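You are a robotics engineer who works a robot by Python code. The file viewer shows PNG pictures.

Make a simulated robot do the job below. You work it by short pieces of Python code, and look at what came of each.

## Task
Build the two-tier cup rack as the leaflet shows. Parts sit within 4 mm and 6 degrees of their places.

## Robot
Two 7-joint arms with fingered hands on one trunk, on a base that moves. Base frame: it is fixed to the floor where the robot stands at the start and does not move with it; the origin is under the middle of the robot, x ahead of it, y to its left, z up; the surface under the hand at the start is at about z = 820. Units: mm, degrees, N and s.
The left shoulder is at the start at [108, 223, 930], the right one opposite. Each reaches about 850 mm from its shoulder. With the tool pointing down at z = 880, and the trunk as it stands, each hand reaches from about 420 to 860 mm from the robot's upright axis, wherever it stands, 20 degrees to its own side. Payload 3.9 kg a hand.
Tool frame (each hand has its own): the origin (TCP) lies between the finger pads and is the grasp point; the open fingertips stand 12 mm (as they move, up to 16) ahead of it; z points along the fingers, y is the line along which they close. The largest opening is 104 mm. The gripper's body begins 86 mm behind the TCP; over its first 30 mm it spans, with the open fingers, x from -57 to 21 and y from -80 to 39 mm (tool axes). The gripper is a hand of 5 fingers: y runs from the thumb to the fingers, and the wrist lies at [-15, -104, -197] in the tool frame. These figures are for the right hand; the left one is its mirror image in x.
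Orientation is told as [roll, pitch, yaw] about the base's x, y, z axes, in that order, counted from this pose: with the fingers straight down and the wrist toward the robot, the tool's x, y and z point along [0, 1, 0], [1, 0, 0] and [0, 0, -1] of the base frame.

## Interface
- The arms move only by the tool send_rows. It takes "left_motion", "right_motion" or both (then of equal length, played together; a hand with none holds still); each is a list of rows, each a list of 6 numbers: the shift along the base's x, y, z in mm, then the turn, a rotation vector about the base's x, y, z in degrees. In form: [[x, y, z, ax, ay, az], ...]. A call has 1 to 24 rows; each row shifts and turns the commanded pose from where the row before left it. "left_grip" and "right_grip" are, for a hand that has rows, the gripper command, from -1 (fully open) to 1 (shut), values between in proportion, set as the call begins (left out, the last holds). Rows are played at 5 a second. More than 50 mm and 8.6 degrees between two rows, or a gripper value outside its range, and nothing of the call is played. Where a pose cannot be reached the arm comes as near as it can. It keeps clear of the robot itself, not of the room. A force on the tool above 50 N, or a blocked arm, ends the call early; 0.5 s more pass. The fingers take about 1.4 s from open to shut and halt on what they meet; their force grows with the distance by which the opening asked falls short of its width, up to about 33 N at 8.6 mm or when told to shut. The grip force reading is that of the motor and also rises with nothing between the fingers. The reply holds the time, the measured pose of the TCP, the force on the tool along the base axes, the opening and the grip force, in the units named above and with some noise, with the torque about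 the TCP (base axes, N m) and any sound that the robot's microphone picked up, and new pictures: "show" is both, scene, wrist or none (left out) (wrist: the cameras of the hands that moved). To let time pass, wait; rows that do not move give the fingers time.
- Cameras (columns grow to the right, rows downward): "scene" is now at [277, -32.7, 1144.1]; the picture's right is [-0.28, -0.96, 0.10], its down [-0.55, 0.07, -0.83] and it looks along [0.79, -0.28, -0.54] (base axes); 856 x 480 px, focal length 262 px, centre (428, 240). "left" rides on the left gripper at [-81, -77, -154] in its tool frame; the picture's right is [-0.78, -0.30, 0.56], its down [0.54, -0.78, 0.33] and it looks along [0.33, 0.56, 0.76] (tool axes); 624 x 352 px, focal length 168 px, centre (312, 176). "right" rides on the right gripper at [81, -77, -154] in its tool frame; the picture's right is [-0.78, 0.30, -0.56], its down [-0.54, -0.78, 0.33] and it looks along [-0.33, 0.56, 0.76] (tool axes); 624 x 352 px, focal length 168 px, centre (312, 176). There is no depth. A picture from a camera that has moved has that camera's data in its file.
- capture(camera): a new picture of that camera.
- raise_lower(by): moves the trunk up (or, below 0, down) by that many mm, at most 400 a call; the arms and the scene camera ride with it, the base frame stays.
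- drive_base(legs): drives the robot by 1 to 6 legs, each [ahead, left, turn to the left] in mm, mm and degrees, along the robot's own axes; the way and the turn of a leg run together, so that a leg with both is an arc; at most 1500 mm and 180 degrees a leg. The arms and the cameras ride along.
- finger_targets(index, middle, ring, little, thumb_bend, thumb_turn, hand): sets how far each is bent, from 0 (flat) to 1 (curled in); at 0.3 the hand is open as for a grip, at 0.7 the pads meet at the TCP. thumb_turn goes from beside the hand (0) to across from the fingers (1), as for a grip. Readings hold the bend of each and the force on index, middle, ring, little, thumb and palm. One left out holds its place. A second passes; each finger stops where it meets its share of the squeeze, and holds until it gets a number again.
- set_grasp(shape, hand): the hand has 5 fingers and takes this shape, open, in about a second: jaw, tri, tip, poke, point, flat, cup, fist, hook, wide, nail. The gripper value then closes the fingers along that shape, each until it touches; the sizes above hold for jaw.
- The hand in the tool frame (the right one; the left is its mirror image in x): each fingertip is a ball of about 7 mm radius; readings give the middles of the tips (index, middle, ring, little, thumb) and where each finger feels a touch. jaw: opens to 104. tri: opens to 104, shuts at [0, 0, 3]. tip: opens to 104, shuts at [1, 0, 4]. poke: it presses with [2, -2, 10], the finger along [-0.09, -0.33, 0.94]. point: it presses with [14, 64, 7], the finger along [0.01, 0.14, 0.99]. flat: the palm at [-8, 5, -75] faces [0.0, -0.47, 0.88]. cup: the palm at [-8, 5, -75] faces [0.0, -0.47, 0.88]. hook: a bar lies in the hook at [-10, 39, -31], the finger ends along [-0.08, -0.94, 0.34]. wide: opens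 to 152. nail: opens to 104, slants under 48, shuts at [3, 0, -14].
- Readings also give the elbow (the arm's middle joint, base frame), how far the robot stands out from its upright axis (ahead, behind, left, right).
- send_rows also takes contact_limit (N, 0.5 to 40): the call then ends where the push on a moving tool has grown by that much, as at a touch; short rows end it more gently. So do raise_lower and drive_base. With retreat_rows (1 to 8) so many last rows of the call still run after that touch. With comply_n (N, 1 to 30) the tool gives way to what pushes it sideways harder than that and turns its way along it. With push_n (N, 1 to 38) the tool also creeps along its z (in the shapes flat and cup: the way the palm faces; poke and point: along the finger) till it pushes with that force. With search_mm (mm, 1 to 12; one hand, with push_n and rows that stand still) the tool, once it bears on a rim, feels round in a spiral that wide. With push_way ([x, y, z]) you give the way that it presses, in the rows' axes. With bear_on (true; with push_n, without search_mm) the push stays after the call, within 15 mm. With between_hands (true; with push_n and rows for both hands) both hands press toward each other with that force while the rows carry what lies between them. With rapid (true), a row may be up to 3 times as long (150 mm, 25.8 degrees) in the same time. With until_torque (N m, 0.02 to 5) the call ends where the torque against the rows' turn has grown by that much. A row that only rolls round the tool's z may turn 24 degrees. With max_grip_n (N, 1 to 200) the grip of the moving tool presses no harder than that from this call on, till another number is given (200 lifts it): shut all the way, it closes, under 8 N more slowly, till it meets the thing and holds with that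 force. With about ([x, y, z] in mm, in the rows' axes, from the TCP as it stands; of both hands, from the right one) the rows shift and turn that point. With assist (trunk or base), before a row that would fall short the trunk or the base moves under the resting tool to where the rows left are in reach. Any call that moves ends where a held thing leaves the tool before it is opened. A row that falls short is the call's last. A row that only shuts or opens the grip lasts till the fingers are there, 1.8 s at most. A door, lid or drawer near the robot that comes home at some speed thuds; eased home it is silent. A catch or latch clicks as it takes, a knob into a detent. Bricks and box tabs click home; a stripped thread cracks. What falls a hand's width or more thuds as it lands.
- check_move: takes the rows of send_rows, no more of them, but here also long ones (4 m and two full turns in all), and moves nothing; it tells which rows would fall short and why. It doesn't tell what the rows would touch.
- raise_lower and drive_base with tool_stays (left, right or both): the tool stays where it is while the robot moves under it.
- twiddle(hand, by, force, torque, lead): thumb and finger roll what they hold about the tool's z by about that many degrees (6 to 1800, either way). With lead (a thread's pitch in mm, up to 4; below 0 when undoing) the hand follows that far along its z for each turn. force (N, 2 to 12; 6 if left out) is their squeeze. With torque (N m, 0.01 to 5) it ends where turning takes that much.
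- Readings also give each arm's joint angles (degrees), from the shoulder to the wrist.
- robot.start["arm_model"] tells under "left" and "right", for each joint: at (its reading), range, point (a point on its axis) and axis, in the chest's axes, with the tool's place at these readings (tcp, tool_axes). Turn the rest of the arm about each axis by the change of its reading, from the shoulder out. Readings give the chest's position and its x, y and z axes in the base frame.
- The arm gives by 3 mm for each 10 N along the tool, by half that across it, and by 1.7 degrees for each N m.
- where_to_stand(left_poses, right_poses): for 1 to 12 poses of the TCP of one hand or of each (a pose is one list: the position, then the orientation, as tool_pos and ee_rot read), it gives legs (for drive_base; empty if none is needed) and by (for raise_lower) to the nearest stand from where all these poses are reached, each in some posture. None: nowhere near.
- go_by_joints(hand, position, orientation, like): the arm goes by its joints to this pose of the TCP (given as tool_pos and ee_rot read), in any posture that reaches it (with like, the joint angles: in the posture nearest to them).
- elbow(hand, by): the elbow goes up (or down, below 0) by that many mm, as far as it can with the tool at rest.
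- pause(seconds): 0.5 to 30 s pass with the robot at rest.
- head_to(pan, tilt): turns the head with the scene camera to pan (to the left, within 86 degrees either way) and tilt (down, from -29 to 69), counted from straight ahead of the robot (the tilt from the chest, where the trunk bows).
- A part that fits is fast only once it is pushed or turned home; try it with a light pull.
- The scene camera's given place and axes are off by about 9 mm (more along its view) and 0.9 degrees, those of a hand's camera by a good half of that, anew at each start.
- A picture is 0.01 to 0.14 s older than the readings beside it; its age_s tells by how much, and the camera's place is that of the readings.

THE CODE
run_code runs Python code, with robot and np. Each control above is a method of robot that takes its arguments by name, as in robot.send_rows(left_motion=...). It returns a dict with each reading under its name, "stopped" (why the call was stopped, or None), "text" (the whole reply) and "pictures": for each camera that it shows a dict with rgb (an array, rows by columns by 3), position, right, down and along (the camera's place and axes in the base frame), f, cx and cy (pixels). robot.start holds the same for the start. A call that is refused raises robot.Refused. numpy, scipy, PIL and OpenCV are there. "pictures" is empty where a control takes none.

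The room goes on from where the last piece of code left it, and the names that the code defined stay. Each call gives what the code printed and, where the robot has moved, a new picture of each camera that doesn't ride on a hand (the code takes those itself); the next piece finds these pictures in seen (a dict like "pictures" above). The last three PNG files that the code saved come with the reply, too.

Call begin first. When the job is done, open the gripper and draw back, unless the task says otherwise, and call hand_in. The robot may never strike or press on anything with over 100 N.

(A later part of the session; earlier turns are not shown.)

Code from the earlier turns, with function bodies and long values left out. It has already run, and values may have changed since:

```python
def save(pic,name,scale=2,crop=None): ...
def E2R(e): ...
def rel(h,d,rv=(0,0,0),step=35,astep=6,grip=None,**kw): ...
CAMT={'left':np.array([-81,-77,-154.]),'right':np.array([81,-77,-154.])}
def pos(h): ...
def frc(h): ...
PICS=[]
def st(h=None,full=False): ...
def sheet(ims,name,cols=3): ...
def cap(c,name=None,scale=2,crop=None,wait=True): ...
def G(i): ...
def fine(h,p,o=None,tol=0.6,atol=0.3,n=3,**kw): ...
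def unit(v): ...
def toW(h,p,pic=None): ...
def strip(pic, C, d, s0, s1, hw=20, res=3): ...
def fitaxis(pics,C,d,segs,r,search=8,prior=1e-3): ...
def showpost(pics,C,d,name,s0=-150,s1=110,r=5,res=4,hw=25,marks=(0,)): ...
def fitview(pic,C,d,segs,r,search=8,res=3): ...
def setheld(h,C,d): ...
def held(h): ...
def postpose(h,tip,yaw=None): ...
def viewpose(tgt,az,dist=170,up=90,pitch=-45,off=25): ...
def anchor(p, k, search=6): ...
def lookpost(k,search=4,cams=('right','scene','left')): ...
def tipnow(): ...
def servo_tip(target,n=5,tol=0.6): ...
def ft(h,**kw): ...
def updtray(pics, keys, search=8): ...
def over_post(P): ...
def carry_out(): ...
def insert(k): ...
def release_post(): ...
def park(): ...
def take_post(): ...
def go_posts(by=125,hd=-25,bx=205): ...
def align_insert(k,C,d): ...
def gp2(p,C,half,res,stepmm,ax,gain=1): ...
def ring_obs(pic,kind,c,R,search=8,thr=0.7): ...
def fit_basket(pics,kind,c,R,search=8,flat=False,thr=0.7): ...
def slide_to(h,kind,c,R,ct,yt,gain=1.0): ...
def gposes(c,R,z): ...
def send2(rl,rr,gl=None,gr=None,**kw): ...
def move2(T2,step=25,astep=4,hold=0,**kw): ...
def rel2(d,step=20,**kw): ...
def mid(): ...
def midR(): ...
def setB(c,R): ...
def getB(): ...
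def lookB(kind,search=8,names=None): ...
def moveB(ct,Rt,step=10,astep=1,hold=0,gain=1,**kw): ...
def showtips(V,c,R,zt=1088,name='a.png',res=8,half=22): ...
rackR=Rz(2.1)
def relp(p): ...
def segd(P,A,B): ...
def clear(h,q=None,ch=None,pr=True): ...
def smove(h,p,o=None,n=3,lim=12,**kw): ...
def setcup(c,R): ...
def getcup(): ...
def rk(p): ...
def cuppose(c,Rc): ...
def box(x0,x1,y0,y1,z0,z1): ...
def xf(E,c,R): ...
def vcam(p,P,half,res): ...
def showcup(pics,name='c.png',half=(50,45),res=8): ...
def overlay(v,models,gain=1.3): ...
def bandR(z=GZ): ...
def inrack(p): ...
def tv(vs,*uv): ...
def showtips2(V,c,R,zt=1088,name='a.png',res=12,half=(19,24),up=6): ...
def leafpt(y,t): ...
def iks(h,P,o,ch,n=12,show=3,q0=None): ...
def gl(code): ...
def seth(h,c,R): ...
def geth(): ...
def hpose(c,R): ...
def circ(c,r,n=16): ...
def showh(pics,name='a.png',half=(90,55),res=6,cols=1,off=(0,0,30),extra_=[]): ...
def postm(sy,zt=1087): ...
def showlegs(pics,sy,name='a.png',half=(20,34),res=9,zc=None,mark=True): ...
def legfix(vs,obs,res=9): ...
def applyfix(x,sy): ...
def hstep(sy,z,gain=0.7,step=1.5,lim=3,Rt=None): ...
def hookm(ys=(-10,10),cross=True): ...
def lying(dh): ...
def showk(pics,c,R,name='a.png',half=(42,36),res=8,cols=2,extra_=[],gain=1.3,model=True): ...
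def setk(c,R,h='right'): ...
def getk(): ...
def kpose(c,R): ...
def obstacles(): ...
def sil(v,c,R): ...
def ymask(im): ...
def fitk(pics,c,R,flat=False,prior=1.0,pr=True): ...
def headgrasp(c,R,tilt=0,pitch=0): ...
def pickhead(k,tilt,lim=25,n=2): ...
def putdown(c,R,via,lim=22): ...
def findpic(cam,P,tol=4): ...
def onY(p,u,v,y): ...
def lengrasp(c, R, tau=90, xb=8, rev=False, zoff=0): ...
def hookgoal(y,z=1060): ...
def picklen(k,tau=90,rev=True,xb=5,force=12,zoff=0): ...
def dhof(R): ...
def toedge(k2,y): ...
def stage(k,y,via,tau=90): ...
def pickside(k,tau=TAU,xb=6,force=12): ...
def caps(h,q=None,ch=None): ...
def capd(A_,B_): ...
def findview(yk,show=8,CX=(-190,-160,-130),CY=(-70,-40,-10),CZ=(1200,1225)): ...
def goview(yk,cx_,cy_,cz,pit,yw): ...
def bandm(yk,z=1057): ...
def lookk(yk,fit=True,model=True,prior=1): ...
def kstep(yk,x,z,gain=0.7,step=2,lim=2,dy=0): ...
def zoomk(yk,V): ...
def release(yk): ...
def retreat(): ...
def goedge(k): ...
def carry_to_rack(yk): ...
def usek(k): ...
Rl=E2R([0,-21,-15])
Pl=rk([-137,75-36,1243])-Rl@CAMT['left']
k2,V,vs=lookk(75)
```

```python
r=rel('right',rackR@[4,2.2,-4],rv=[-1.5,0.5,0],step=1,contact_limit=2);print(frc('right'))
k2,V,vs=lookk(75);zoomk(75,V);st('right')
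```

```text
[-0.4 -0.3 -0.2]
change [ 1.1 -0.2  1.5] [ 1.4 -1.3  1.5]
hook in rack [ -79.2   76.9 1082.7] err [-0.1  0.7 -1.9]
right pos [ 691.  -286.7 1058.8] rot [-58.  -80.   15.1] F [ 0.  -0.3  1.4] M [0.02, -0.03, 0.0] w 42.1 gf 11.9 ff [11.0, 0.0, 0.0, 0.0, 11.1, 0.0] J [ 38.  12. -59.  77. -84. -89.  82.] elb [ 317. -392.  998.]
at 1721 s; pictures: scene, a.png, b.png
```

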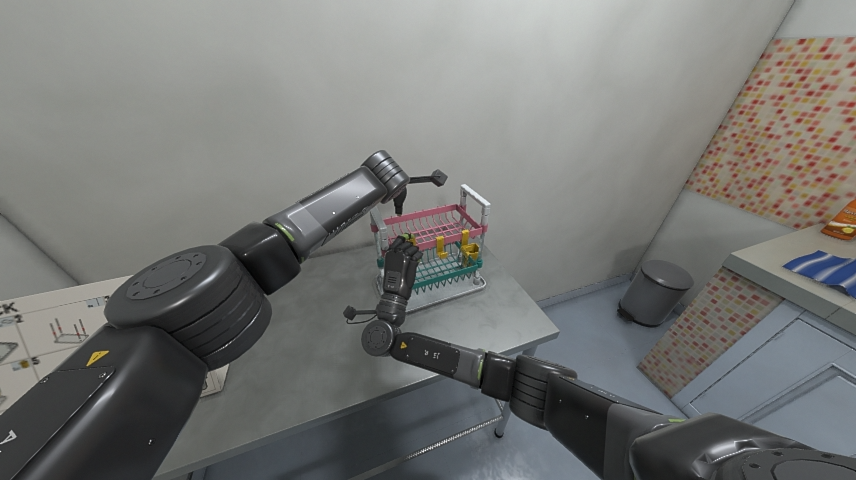

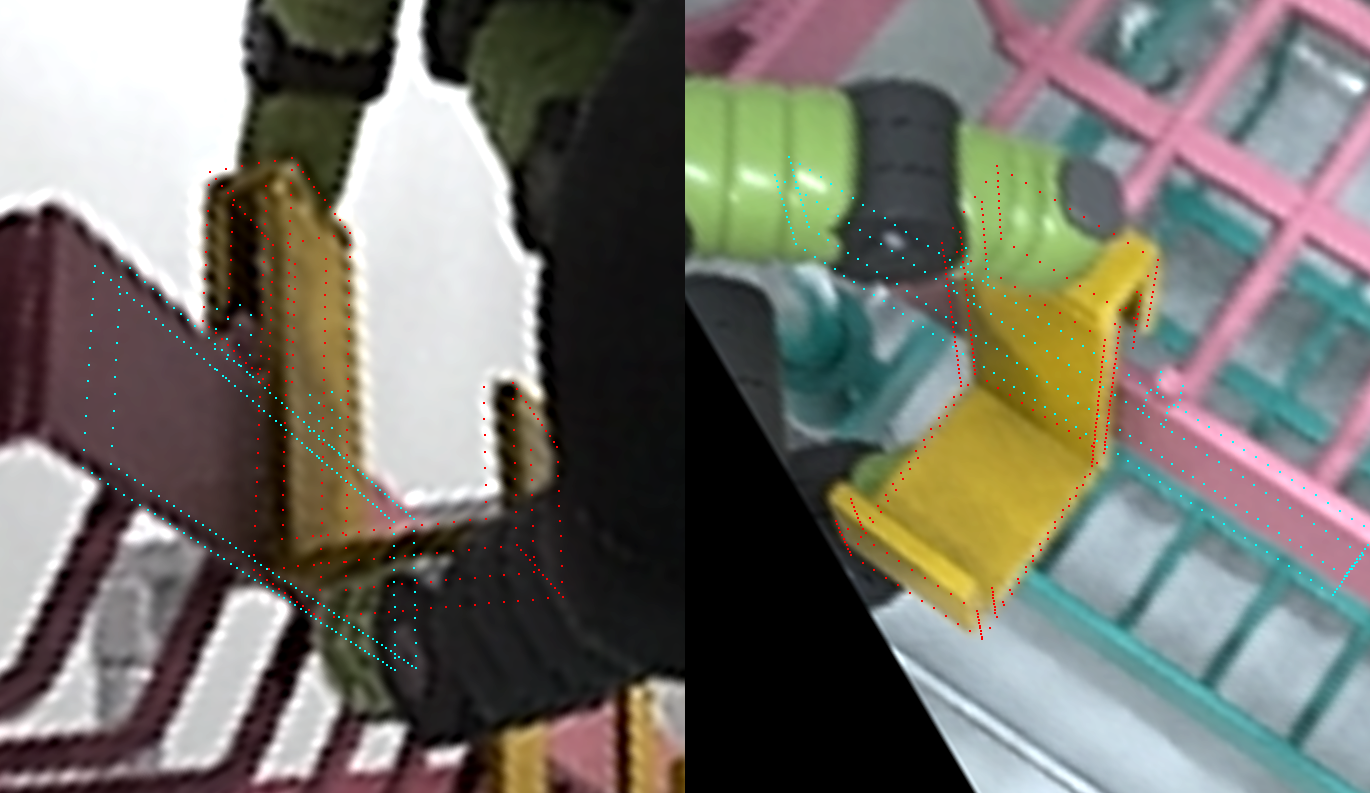

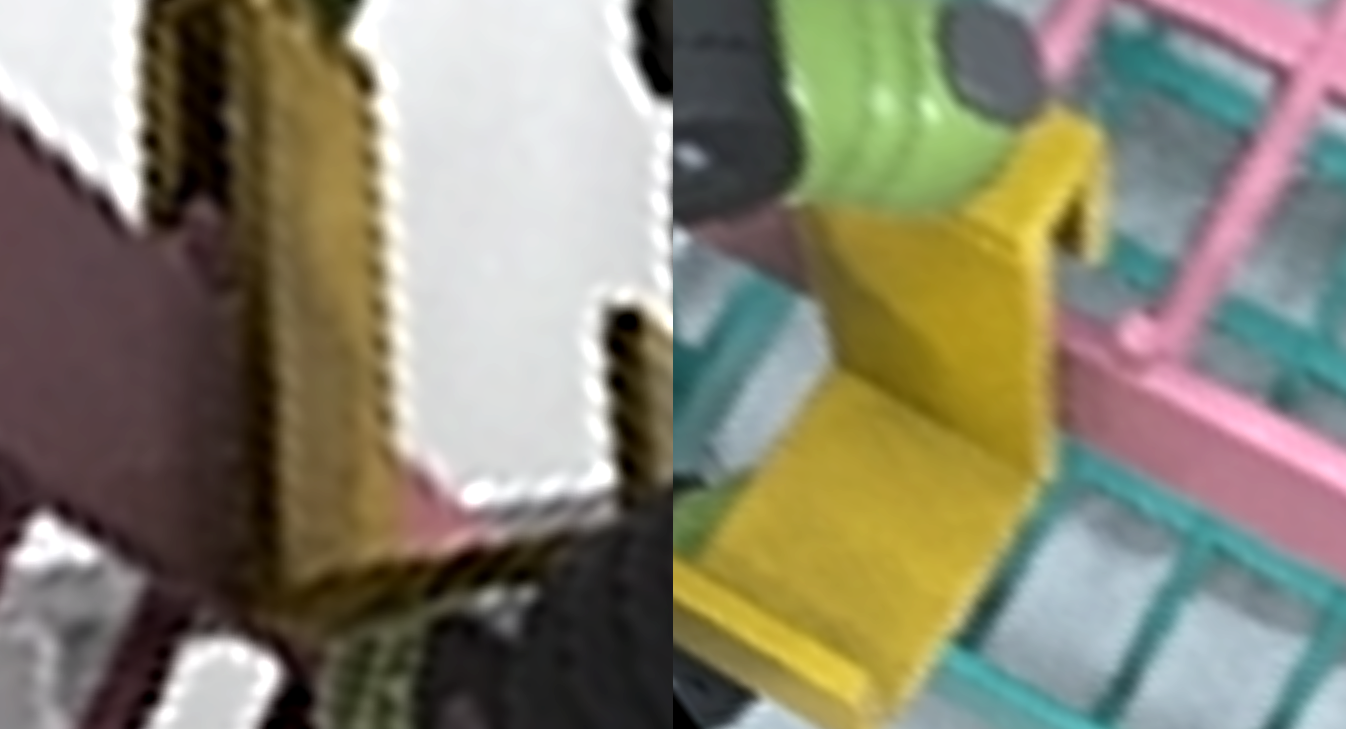

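```python
r=rel('right',rackR@[0.9,-1.8,-2.5],step=1,contact_limit=2);print(frc('right'))
k2,V,vs=lookk(75);zoomk(75,V);st('right')
```

```text
[ 0.4 -0.6 -0.4]
change [ 2.  -0.1  1.2] [ 0.6 -0.7  0.6]
hook in rack [ -79.1   75.6 1079.3] err [ 0.9  0.  -0.9]
right pos [ 690.1 -288.2 1055.7] rot [-58.1 -79.9  15.1] F [ 0.2 -0.3 -0.4] M [0.0, 0.0, -0.03] w 42.1 gf 12.0 ff [11.0, 0.0, 0.0, 0.0, 11.1, 0.0] J [ 38.  12. -59.  76. -84. -89.  82.] elb [ 315. -391.  998.]
at 1723 s; pictures: scene, a.png, b.png
```

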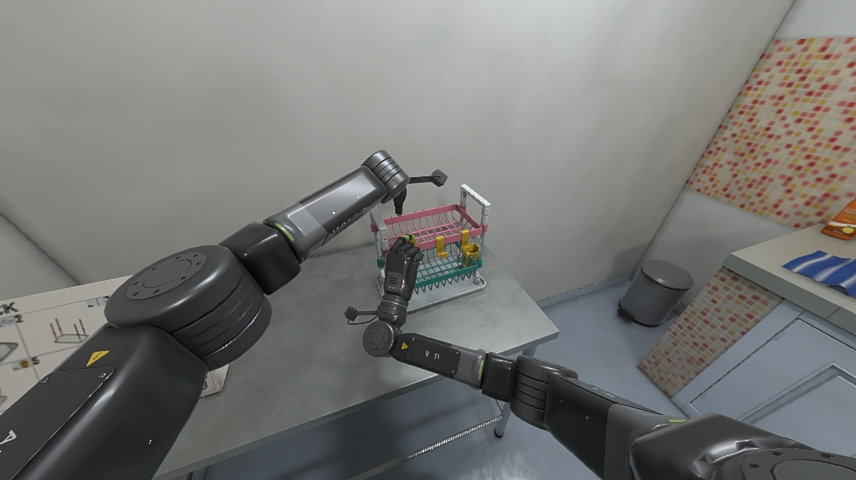

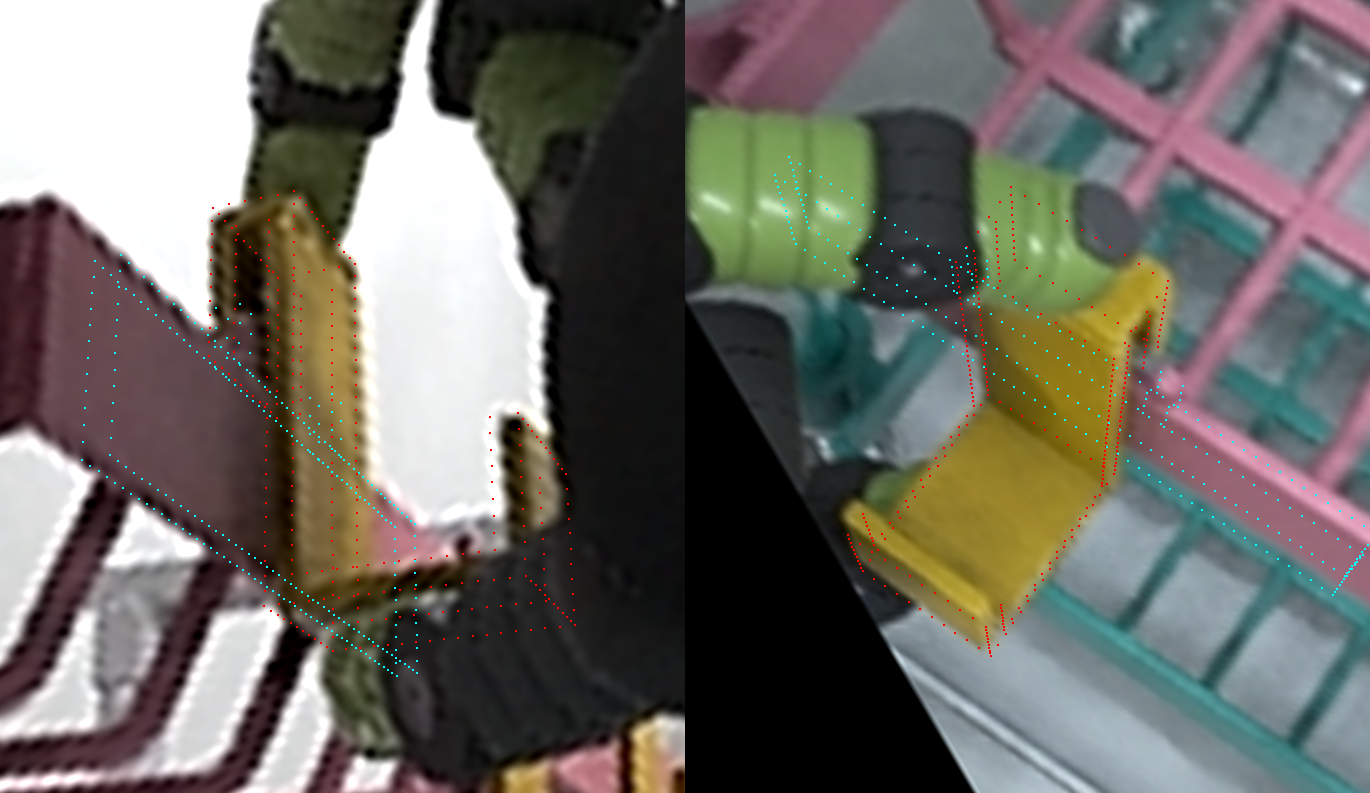

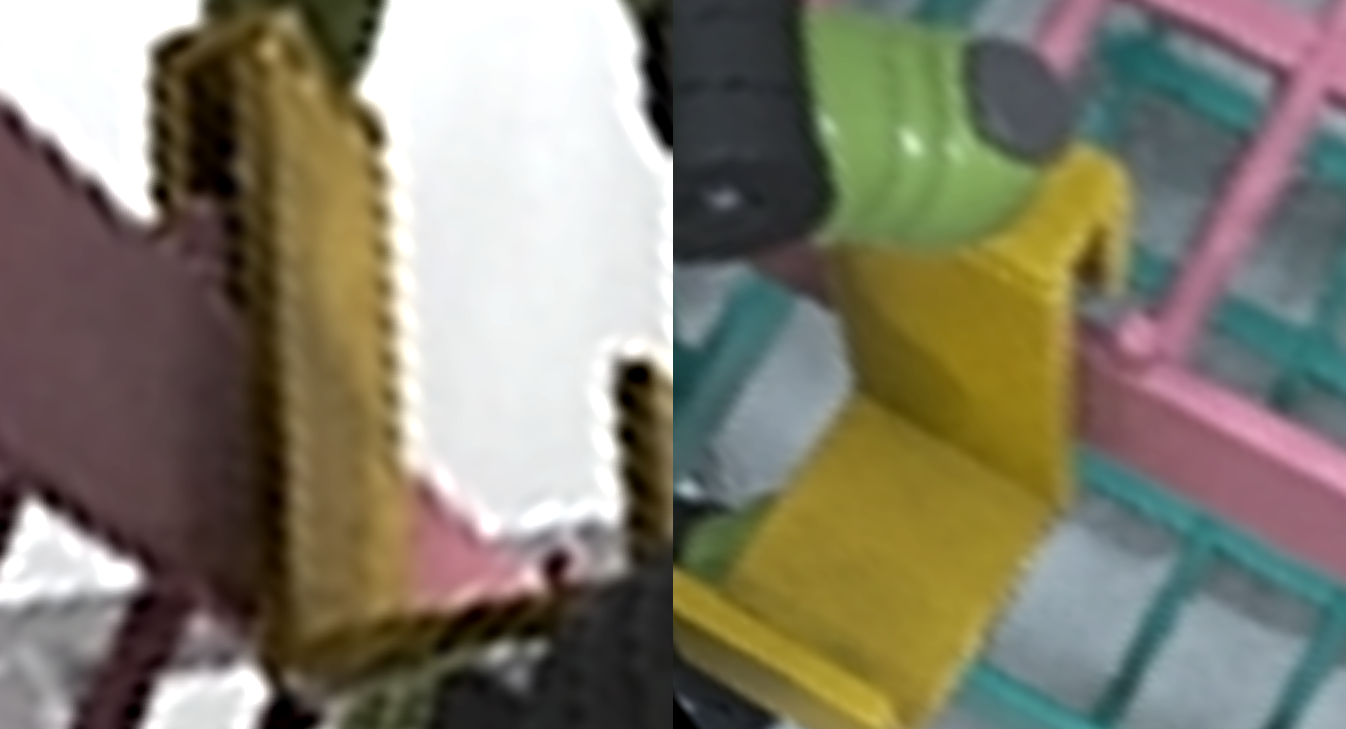

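```python
r=rel('right',rackR@[1.3,-0.6,0],step=0.7,contact_limit=2);print(frc('right'),pos('right'))
r=rel('right',rackR@[0,0,-7],step=1,contact_limit=2.5);print(frc('right'),pos('right'))
k2,V,vs=lookk(75);zoomk(75,V);st('right')
```

```text
[-0.5  0.7  0.8] [ 692.8 -289.5 1055.1]
[-1.6 -0.9  0.5] [ 693.  -288.8 1050.7]
change [ 0.6 -0.4  0.3] [ 1.3 -1.   3. ]
hook in rack [ -77.9   74.6 1073.5] err [ 0.1  0.5 -3.3]
right pos [ 692.8 -288.8 1050.8] rot [-58.1 -80.   15.1] F [-2.1 -0.6  0.2] M [-0.0, -0.02, 0.0] w 42.1 gf 12.3 ff [11.1, 0.0, 0.2, 0.0, 11.1, 0.1] J [ 38.  12. -60.  75. -84. -89.  83.] elb [ 316. -390.  999.]
at 1726 s; pictures: scene, a.png, b.png
```

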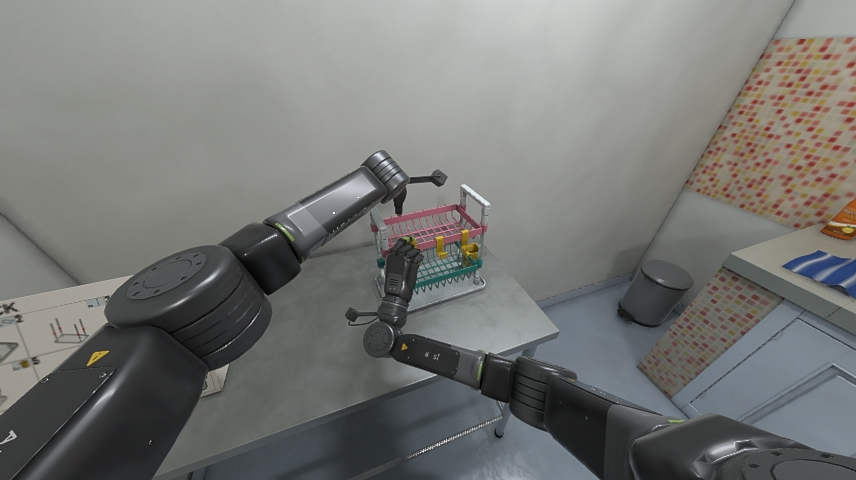

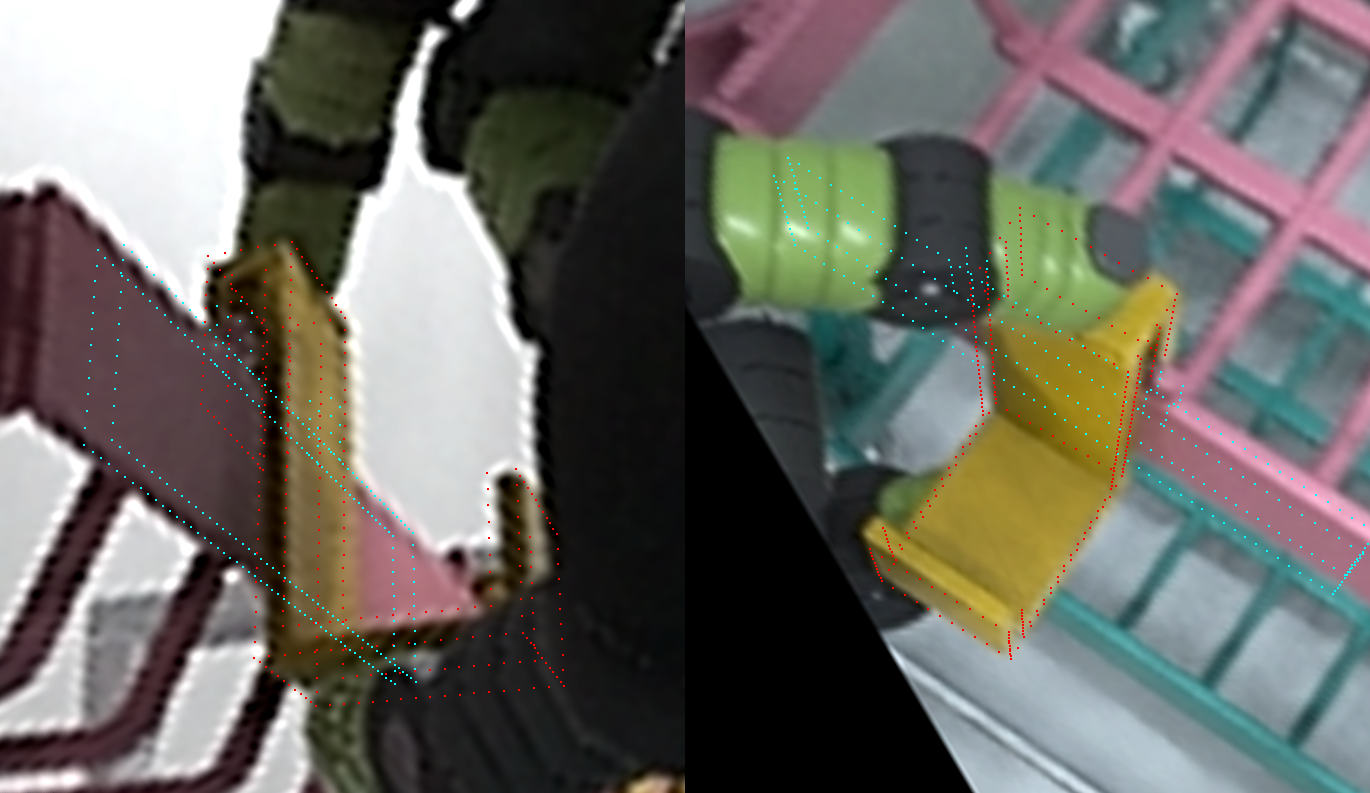

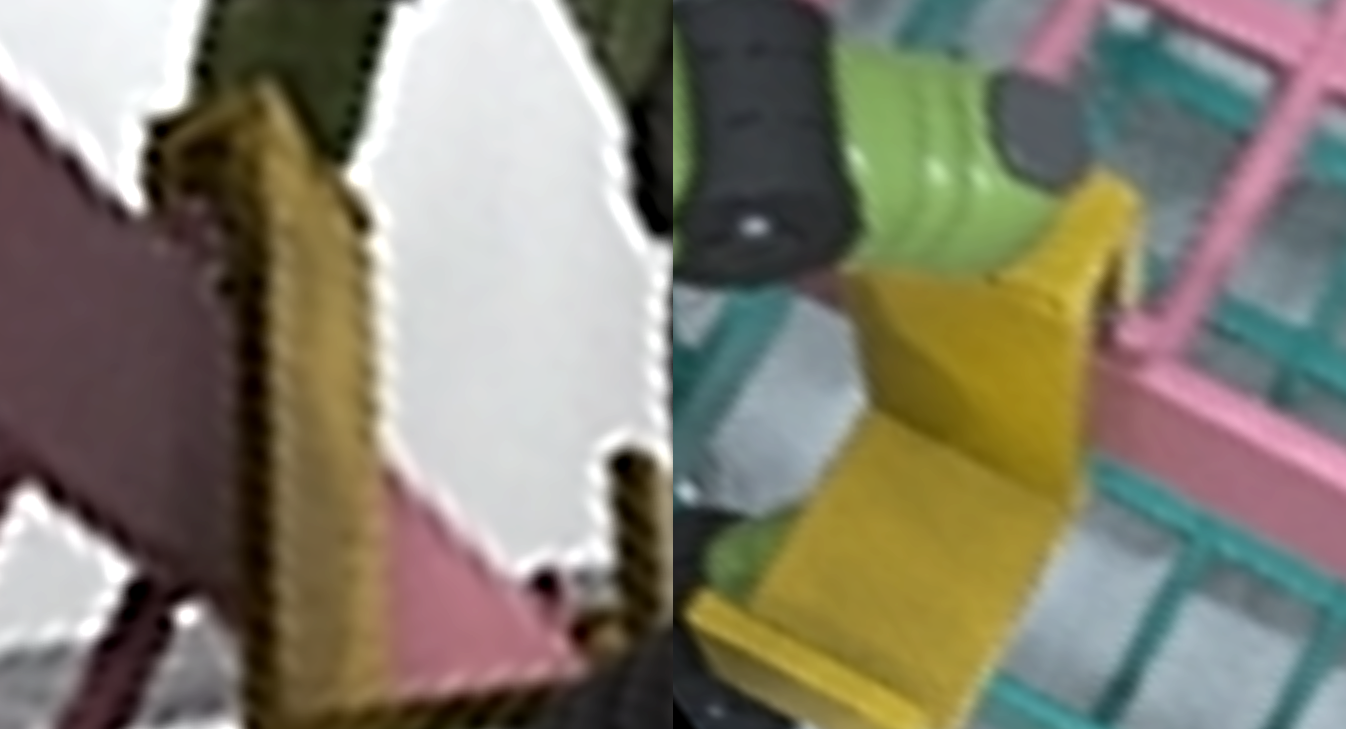

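```python
r=rel('right',rackR@[-0.6,0,-5],step=1,contact_limit=2.5);print(frc('right'),pos('right'))
if not r['stopped']:
    r=rel('right',rackR@[-0.3,0,-10],step=1,contact_limit=2.5);print(frc('right'),pos('right'))
k2,V,vs=lookk(75);zoomk(75,V);st('right')
```

```text
[-0.8  0.5  0.4] [ 691.9 -290.1 1045.2]
  >> stopped in row 11 (right hand): the force on the tool changed by as much as was asked; the commanded pose now lies on the row's line, as far along as the tool got
STOP stopped in row 11 (right hand): the force on the tool changed by as much as was asked; the commanded pose now lies on the row's line, as far along as the tool got
[-0.4 -0.   1.4] [ 692.6 -288.6 1037.2]
change [-0.2 -0.7  2.6] [-0.1 -2.3 -0.2]
hook in rack [ -79.1   74.5 1062.2] err [ 1.5  1.7 -0.3]
right pos [ 692.5 -288.6 1037.2] rot [-58.2 -80.   15.3] F [-0.7 -0.2  2.1] M [0.01, -0.02, 0.02] w 42.1 gf 11.8 ff [12.1, 0.1, 0.0, 0.0, 10.9, 0.0] J [ 37.  11. -60.  73. -85. -89.  85.] elb [ 313. -390.  993.]
at 1731 s; pictures: scene, a.png, b.png
```

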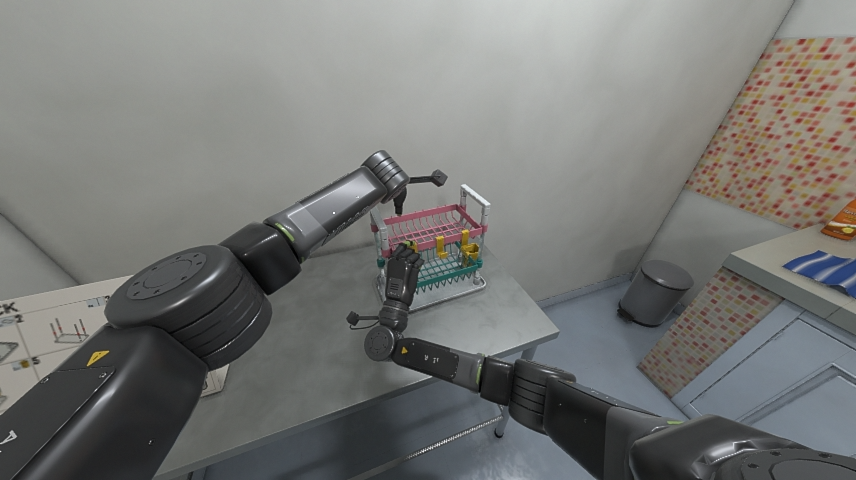

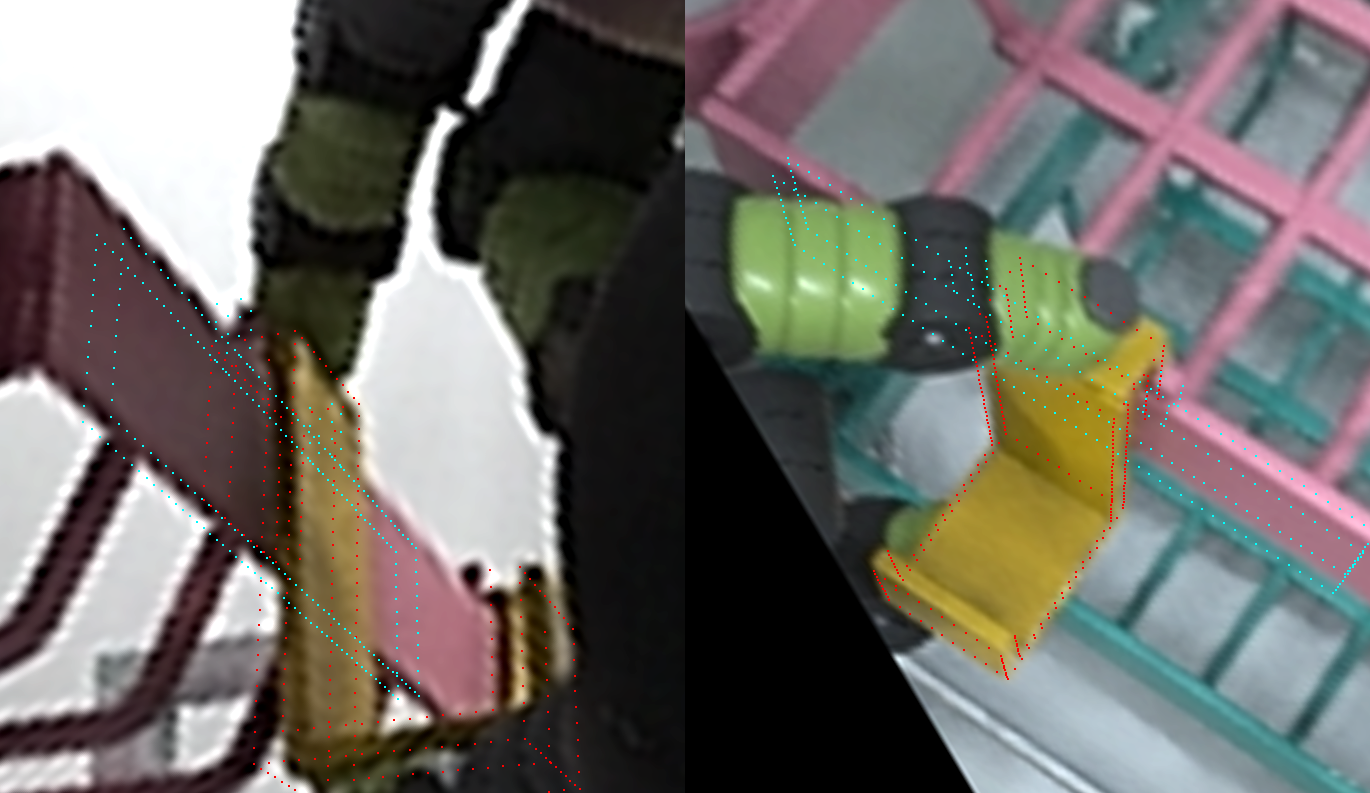

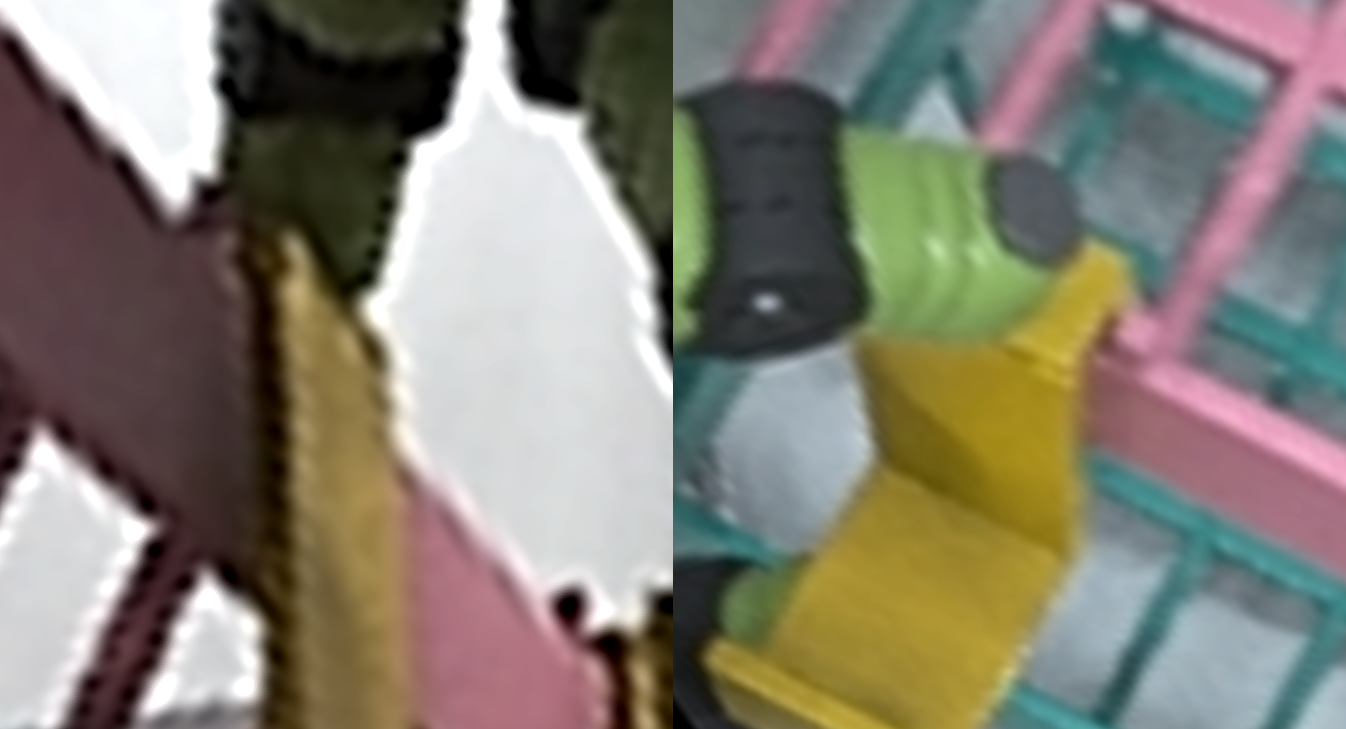

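```python
kL,VL=release(75)
```

```text
right pos [ 640.1 -261.3 1036.4] rot [-58.  -79.9  15.2] F [0.6 0.3 0.6] M [-0.04, 0.02, 0.01] w 72.0 gf 0.2 ff [0.0, 0.1, 0.0, 0.0, 0.1, 0.0] J [ 32.  11. -62.  82. -89. -93.  79.] elb [ 292. -387.  974.]
hook in rack [ -78.6   74.  1062.1] err [0.7 1.7 1.6]
at 1737 s; pictures: scene, a.png
```

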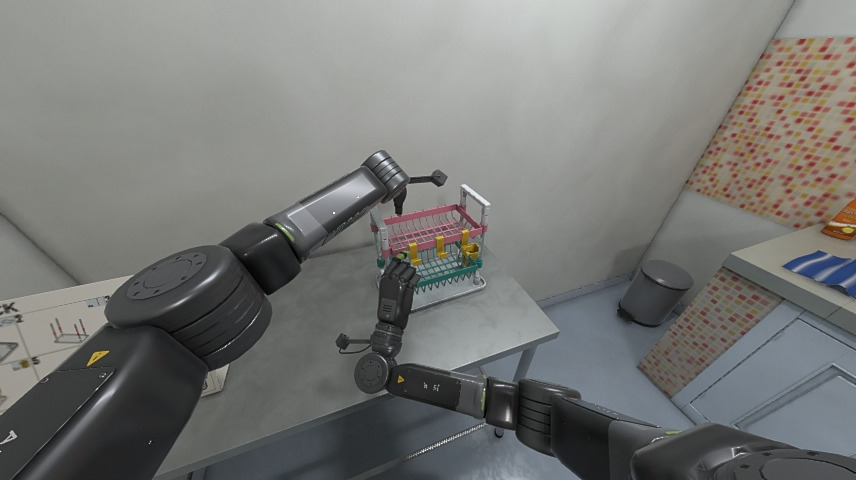

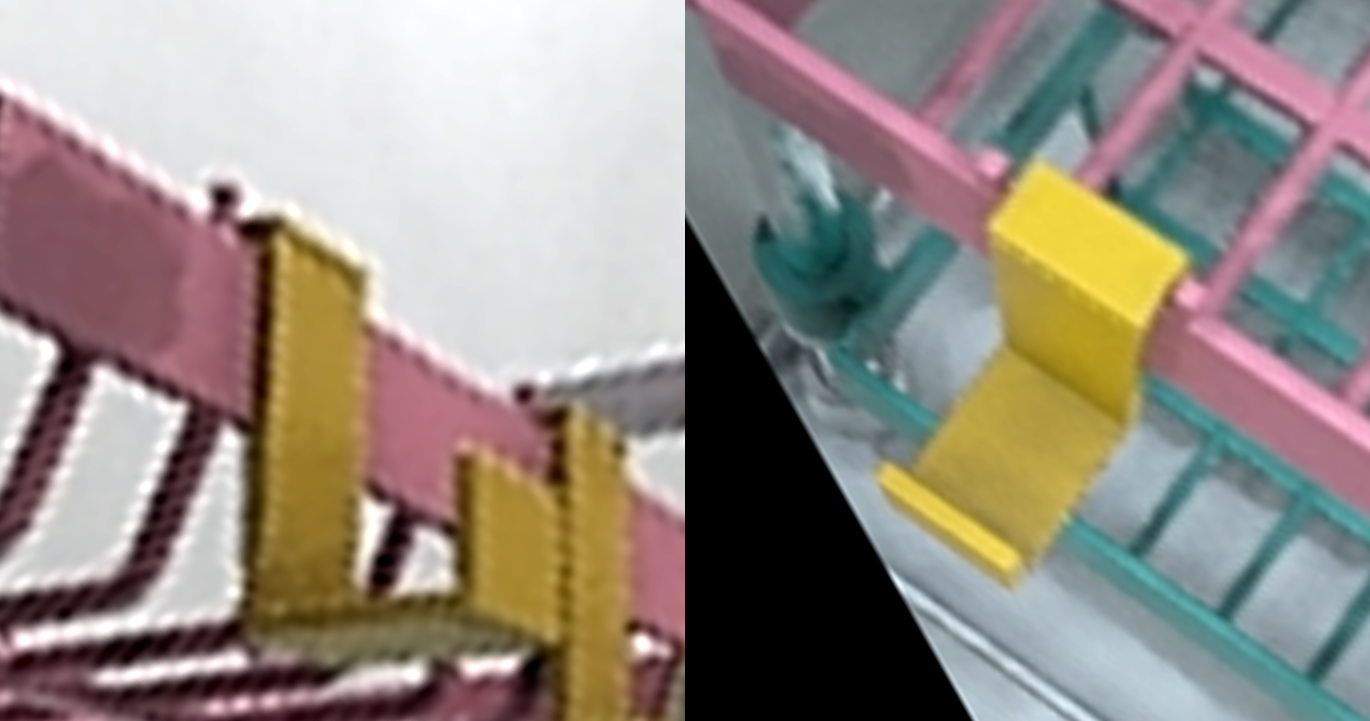

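```python
a0=cap('left','l.png')
print(retreat());st()
s=cap('scene');b=cap('right','r.png',wait=False)
v=vcam(s,rk([0,0,970]),(230,190),3);sheet([overlay(v,[],1.0)],'a.png',1)
```

```text
ok [ 770.4 -283.  1237.4] ('bands', 'hand', 159)
ok [ 677.5  -53.  1270.7] ('bands', 'hand', 267)
ok [ 587.2 -321.1 1039.8] ('bands', 'hand', 152)
True
left pos [ 678.6  -53.1 1270.1] rot [ -0.1 -34.5 -15. ] F [-1.2 -0.2  1.2] M [-0.04, -0.01, -0.03] w 30.8 gf 0.1 ff [0.1, 0.1, 0.0, 0.1, 0.0, 0.0] J [104.  38. -84. 106.  42. -62.  67.] elb [ 377.  287. 1312.]
right pos [ 587.2 -321.1 1039.8] rot [-58.5 -79.8  15.6] F [ 0.6 -0.3  0.5] M [-0.02, -0.01, -0.03] w 71.9 gf 0.0 ff [0.0, 0.0, 0.0, 0.0, 0.1, 0.0] J [ 25.  23. -61.  99. -89. -94.  76.] elb [ 251. -454.  968.]
at 1747 s; pictures: scene, l.png, r.png, a.png
```

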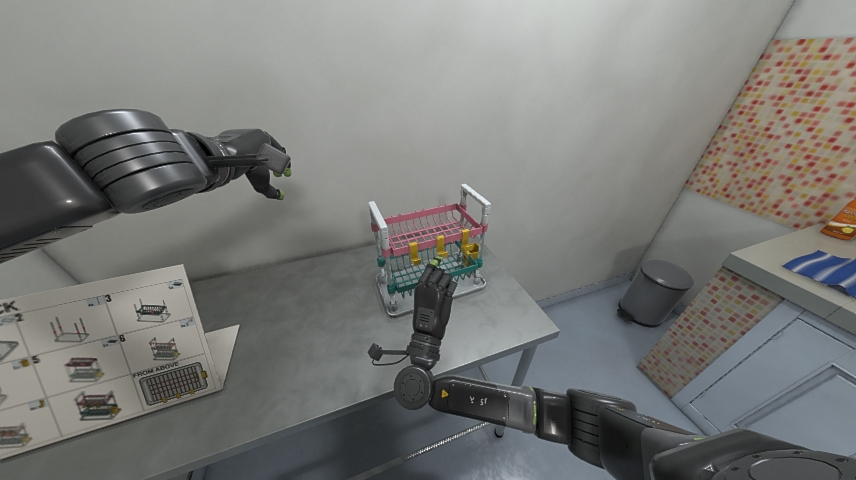

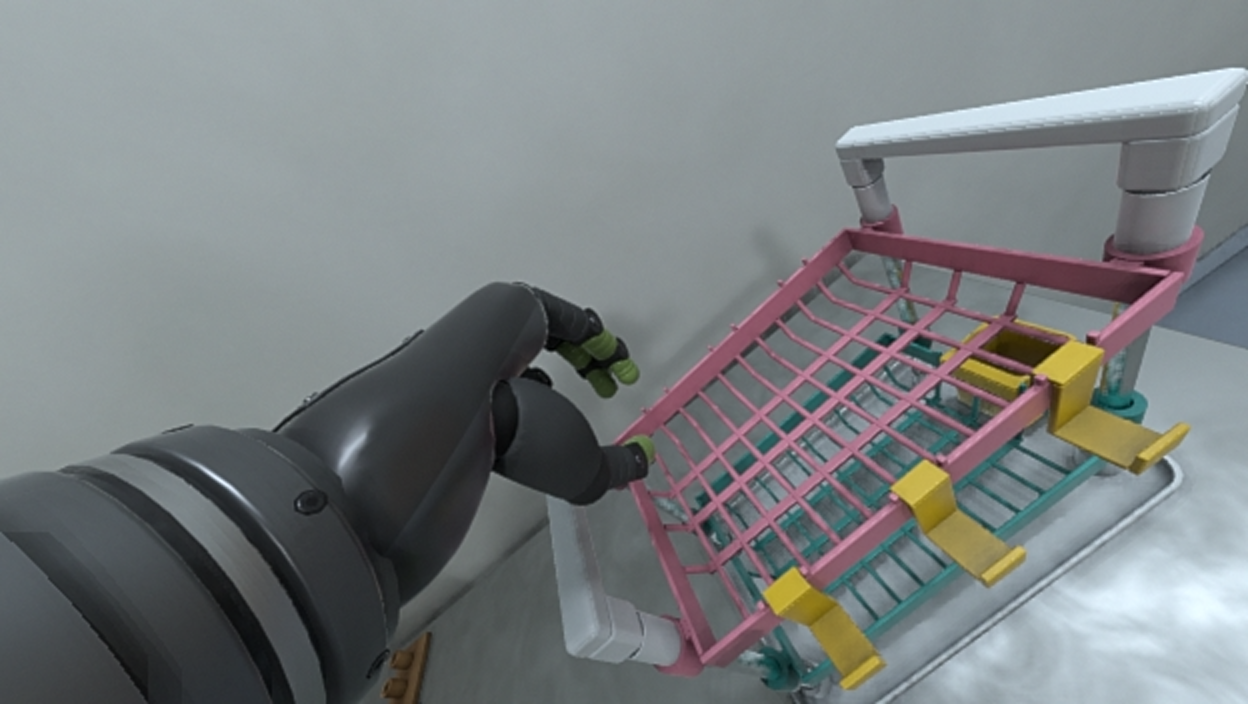

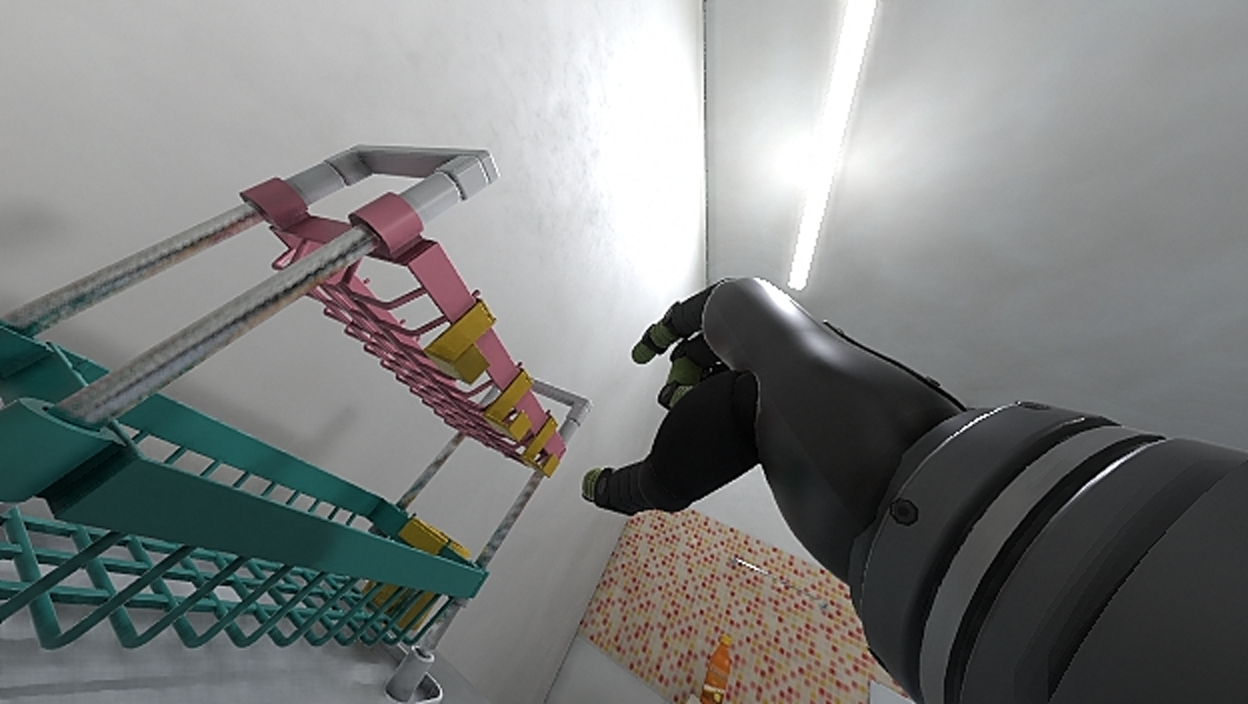

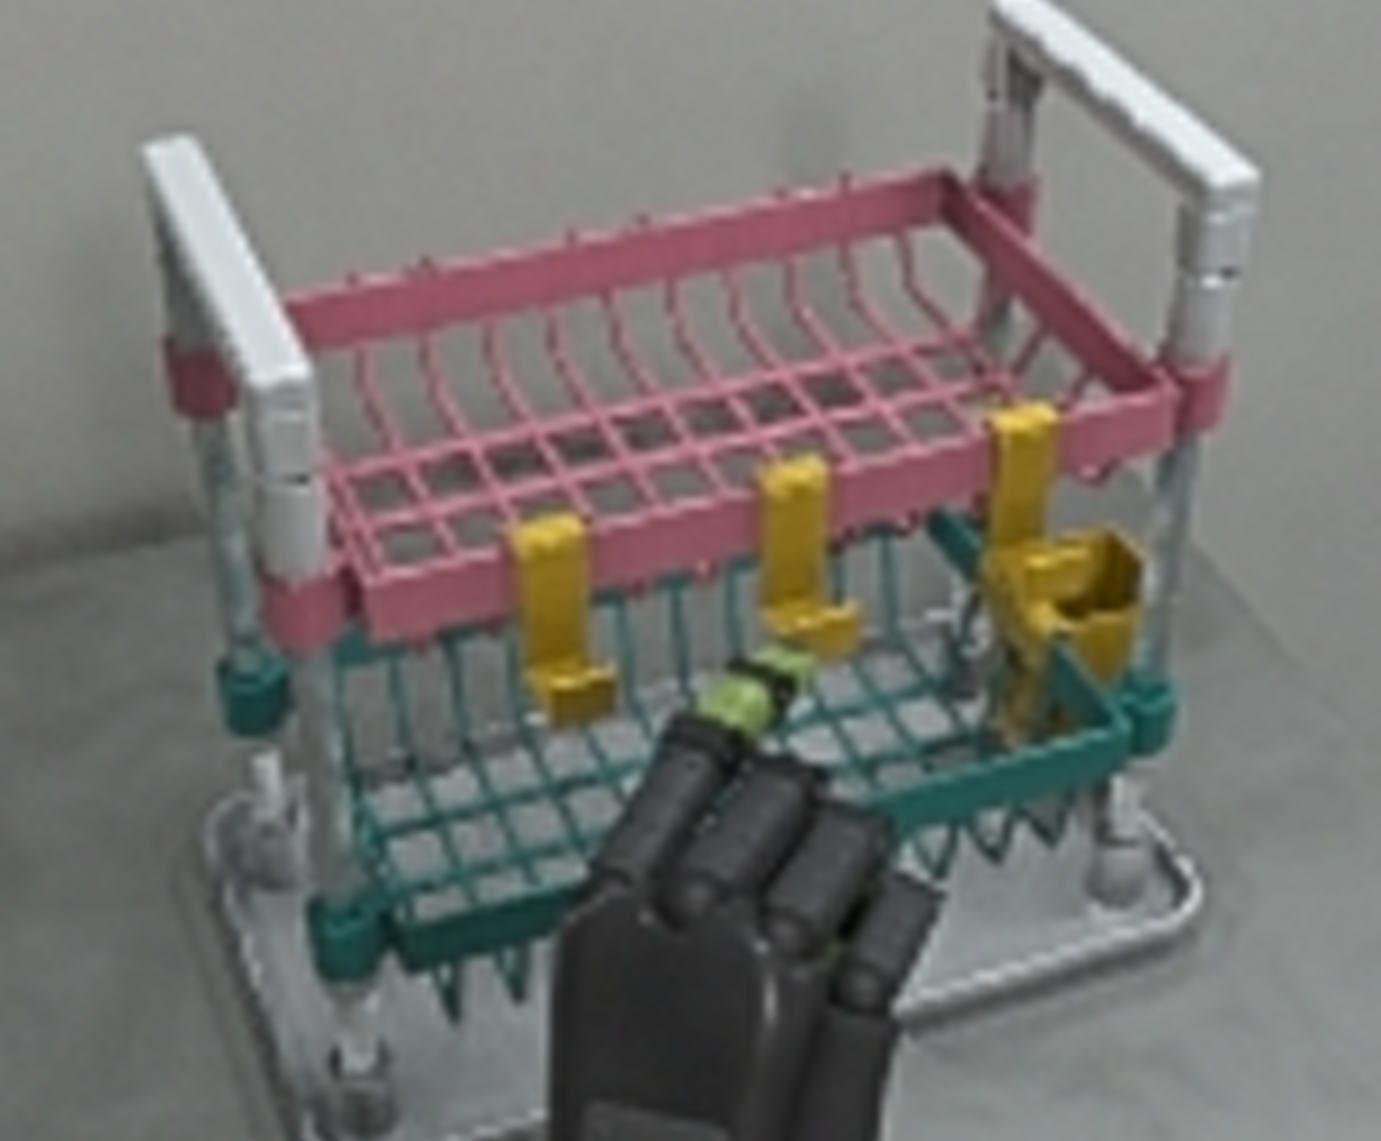

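```python
import os,glob
print(sorted(glob.glob('*.png')))
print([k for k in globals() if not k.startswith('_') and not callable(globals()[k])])
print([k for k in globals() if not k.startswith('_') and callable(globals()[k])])
print(type(PICS), list(PICS.keys()) if isinstance(PICS,dict) else len(PICS))
```

```text
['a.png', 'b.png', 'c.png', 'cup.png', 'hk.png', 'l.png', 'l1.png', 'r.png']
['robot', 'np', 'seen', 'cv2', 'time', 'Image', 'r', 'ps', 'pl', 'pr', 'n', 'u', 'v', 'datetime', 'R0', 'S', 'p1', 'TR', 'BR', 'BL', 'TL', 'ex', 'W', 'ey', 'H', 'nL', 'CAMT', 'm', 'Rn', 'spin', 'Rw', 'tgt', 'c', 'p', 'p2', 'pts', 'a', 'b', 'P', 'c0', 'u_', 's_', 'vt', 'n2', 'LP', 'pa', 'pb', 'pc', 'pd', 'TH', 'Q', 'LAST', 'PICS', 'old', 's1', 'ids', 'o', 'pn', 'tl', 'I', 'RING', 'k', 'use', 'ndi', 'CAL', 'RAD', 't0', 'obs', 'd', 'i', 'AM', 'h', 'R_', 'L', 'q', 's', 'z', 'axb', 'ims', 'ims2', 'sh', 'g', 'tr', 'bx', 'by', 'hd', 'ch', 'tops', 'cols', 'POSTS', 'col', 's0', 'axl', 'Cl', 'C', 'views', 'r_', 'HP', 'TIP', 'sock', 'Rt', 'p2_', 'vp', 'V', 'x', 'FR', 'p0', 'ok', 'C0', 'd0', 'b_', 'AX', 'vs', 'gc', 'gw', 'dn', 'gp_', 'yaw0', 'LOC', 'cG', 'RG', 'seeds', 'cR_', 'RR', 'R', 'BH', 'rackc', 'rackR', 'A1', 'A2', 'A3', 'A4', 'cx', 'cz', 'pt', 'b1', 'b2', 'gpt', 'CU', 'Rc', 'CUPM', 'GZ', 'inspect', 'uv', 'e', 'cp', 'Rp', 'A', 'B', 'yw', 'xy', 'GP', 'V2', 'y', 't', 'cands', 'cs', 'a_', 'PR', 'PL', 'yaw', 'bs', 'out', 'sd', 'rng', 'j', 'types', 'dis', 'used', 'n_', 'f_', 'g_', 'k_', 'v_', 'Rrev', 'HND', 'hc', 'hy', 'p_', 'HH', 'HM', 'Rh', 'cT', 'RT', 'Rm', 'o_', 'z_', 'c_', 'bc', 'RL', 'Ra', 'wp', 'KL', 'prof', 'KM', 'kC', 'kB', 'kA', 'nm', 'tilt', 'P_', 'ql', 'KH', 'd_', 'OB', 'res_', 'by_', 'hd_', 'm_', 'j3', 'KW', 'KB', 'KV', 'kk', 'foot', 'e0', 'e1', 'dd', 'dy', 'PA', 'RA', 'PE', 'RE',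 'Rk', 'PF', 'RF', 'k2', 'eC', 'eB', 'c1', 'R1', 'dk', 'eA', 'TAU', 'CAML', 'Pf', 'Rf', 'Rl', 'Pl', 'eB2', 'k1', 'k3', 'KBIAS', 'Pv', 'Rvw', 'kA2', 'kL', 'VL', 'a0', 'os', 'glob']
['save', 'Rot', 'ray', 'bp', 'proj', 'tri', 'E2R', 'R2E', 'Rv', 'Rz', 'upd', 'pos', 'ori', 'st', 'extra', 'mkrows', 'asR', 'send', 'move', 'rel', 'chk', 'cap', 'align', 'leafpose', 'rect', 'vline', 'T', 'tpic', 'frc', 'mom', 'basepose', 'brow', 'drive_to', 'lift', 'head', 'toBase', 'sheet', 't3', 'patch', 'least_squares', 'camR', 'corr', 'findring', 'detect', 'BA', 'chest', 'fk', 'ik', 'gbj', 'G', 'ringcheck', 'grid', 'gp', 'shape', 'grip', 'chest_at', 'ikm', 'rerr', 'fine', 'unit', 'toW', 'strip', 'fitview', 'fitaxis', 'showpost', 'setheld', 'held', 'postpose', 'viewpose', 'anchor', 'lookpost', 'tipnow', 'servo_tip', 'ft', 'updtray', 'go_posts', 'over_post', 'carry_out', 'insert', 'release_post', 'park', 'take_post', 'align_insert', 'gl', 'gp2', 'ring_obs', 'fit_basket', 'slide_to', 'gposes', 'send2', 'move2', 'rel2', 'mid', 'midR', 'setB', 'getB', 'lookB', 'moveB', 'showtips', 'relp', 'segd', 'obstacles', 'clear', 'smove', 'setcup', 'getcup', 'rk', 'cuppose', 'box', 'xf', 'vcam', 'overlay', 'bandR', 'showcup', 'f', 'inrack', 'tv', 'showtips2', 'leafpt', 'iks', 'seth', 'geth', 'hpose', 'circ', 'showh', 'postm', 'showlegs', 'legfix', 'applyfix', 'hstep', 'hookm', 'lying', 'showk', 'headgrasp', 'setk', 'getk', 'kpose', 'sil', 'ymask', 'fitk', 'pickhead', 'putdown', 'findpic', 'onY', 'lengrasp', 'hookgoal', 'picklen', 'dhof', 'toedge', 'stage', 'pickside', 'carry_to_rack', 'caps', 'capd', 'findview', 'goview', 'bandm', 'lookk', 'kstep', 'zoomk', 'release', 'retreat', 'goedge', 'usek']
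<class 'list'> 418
at 1747 s; pictures: none, as the robot has not moved
```

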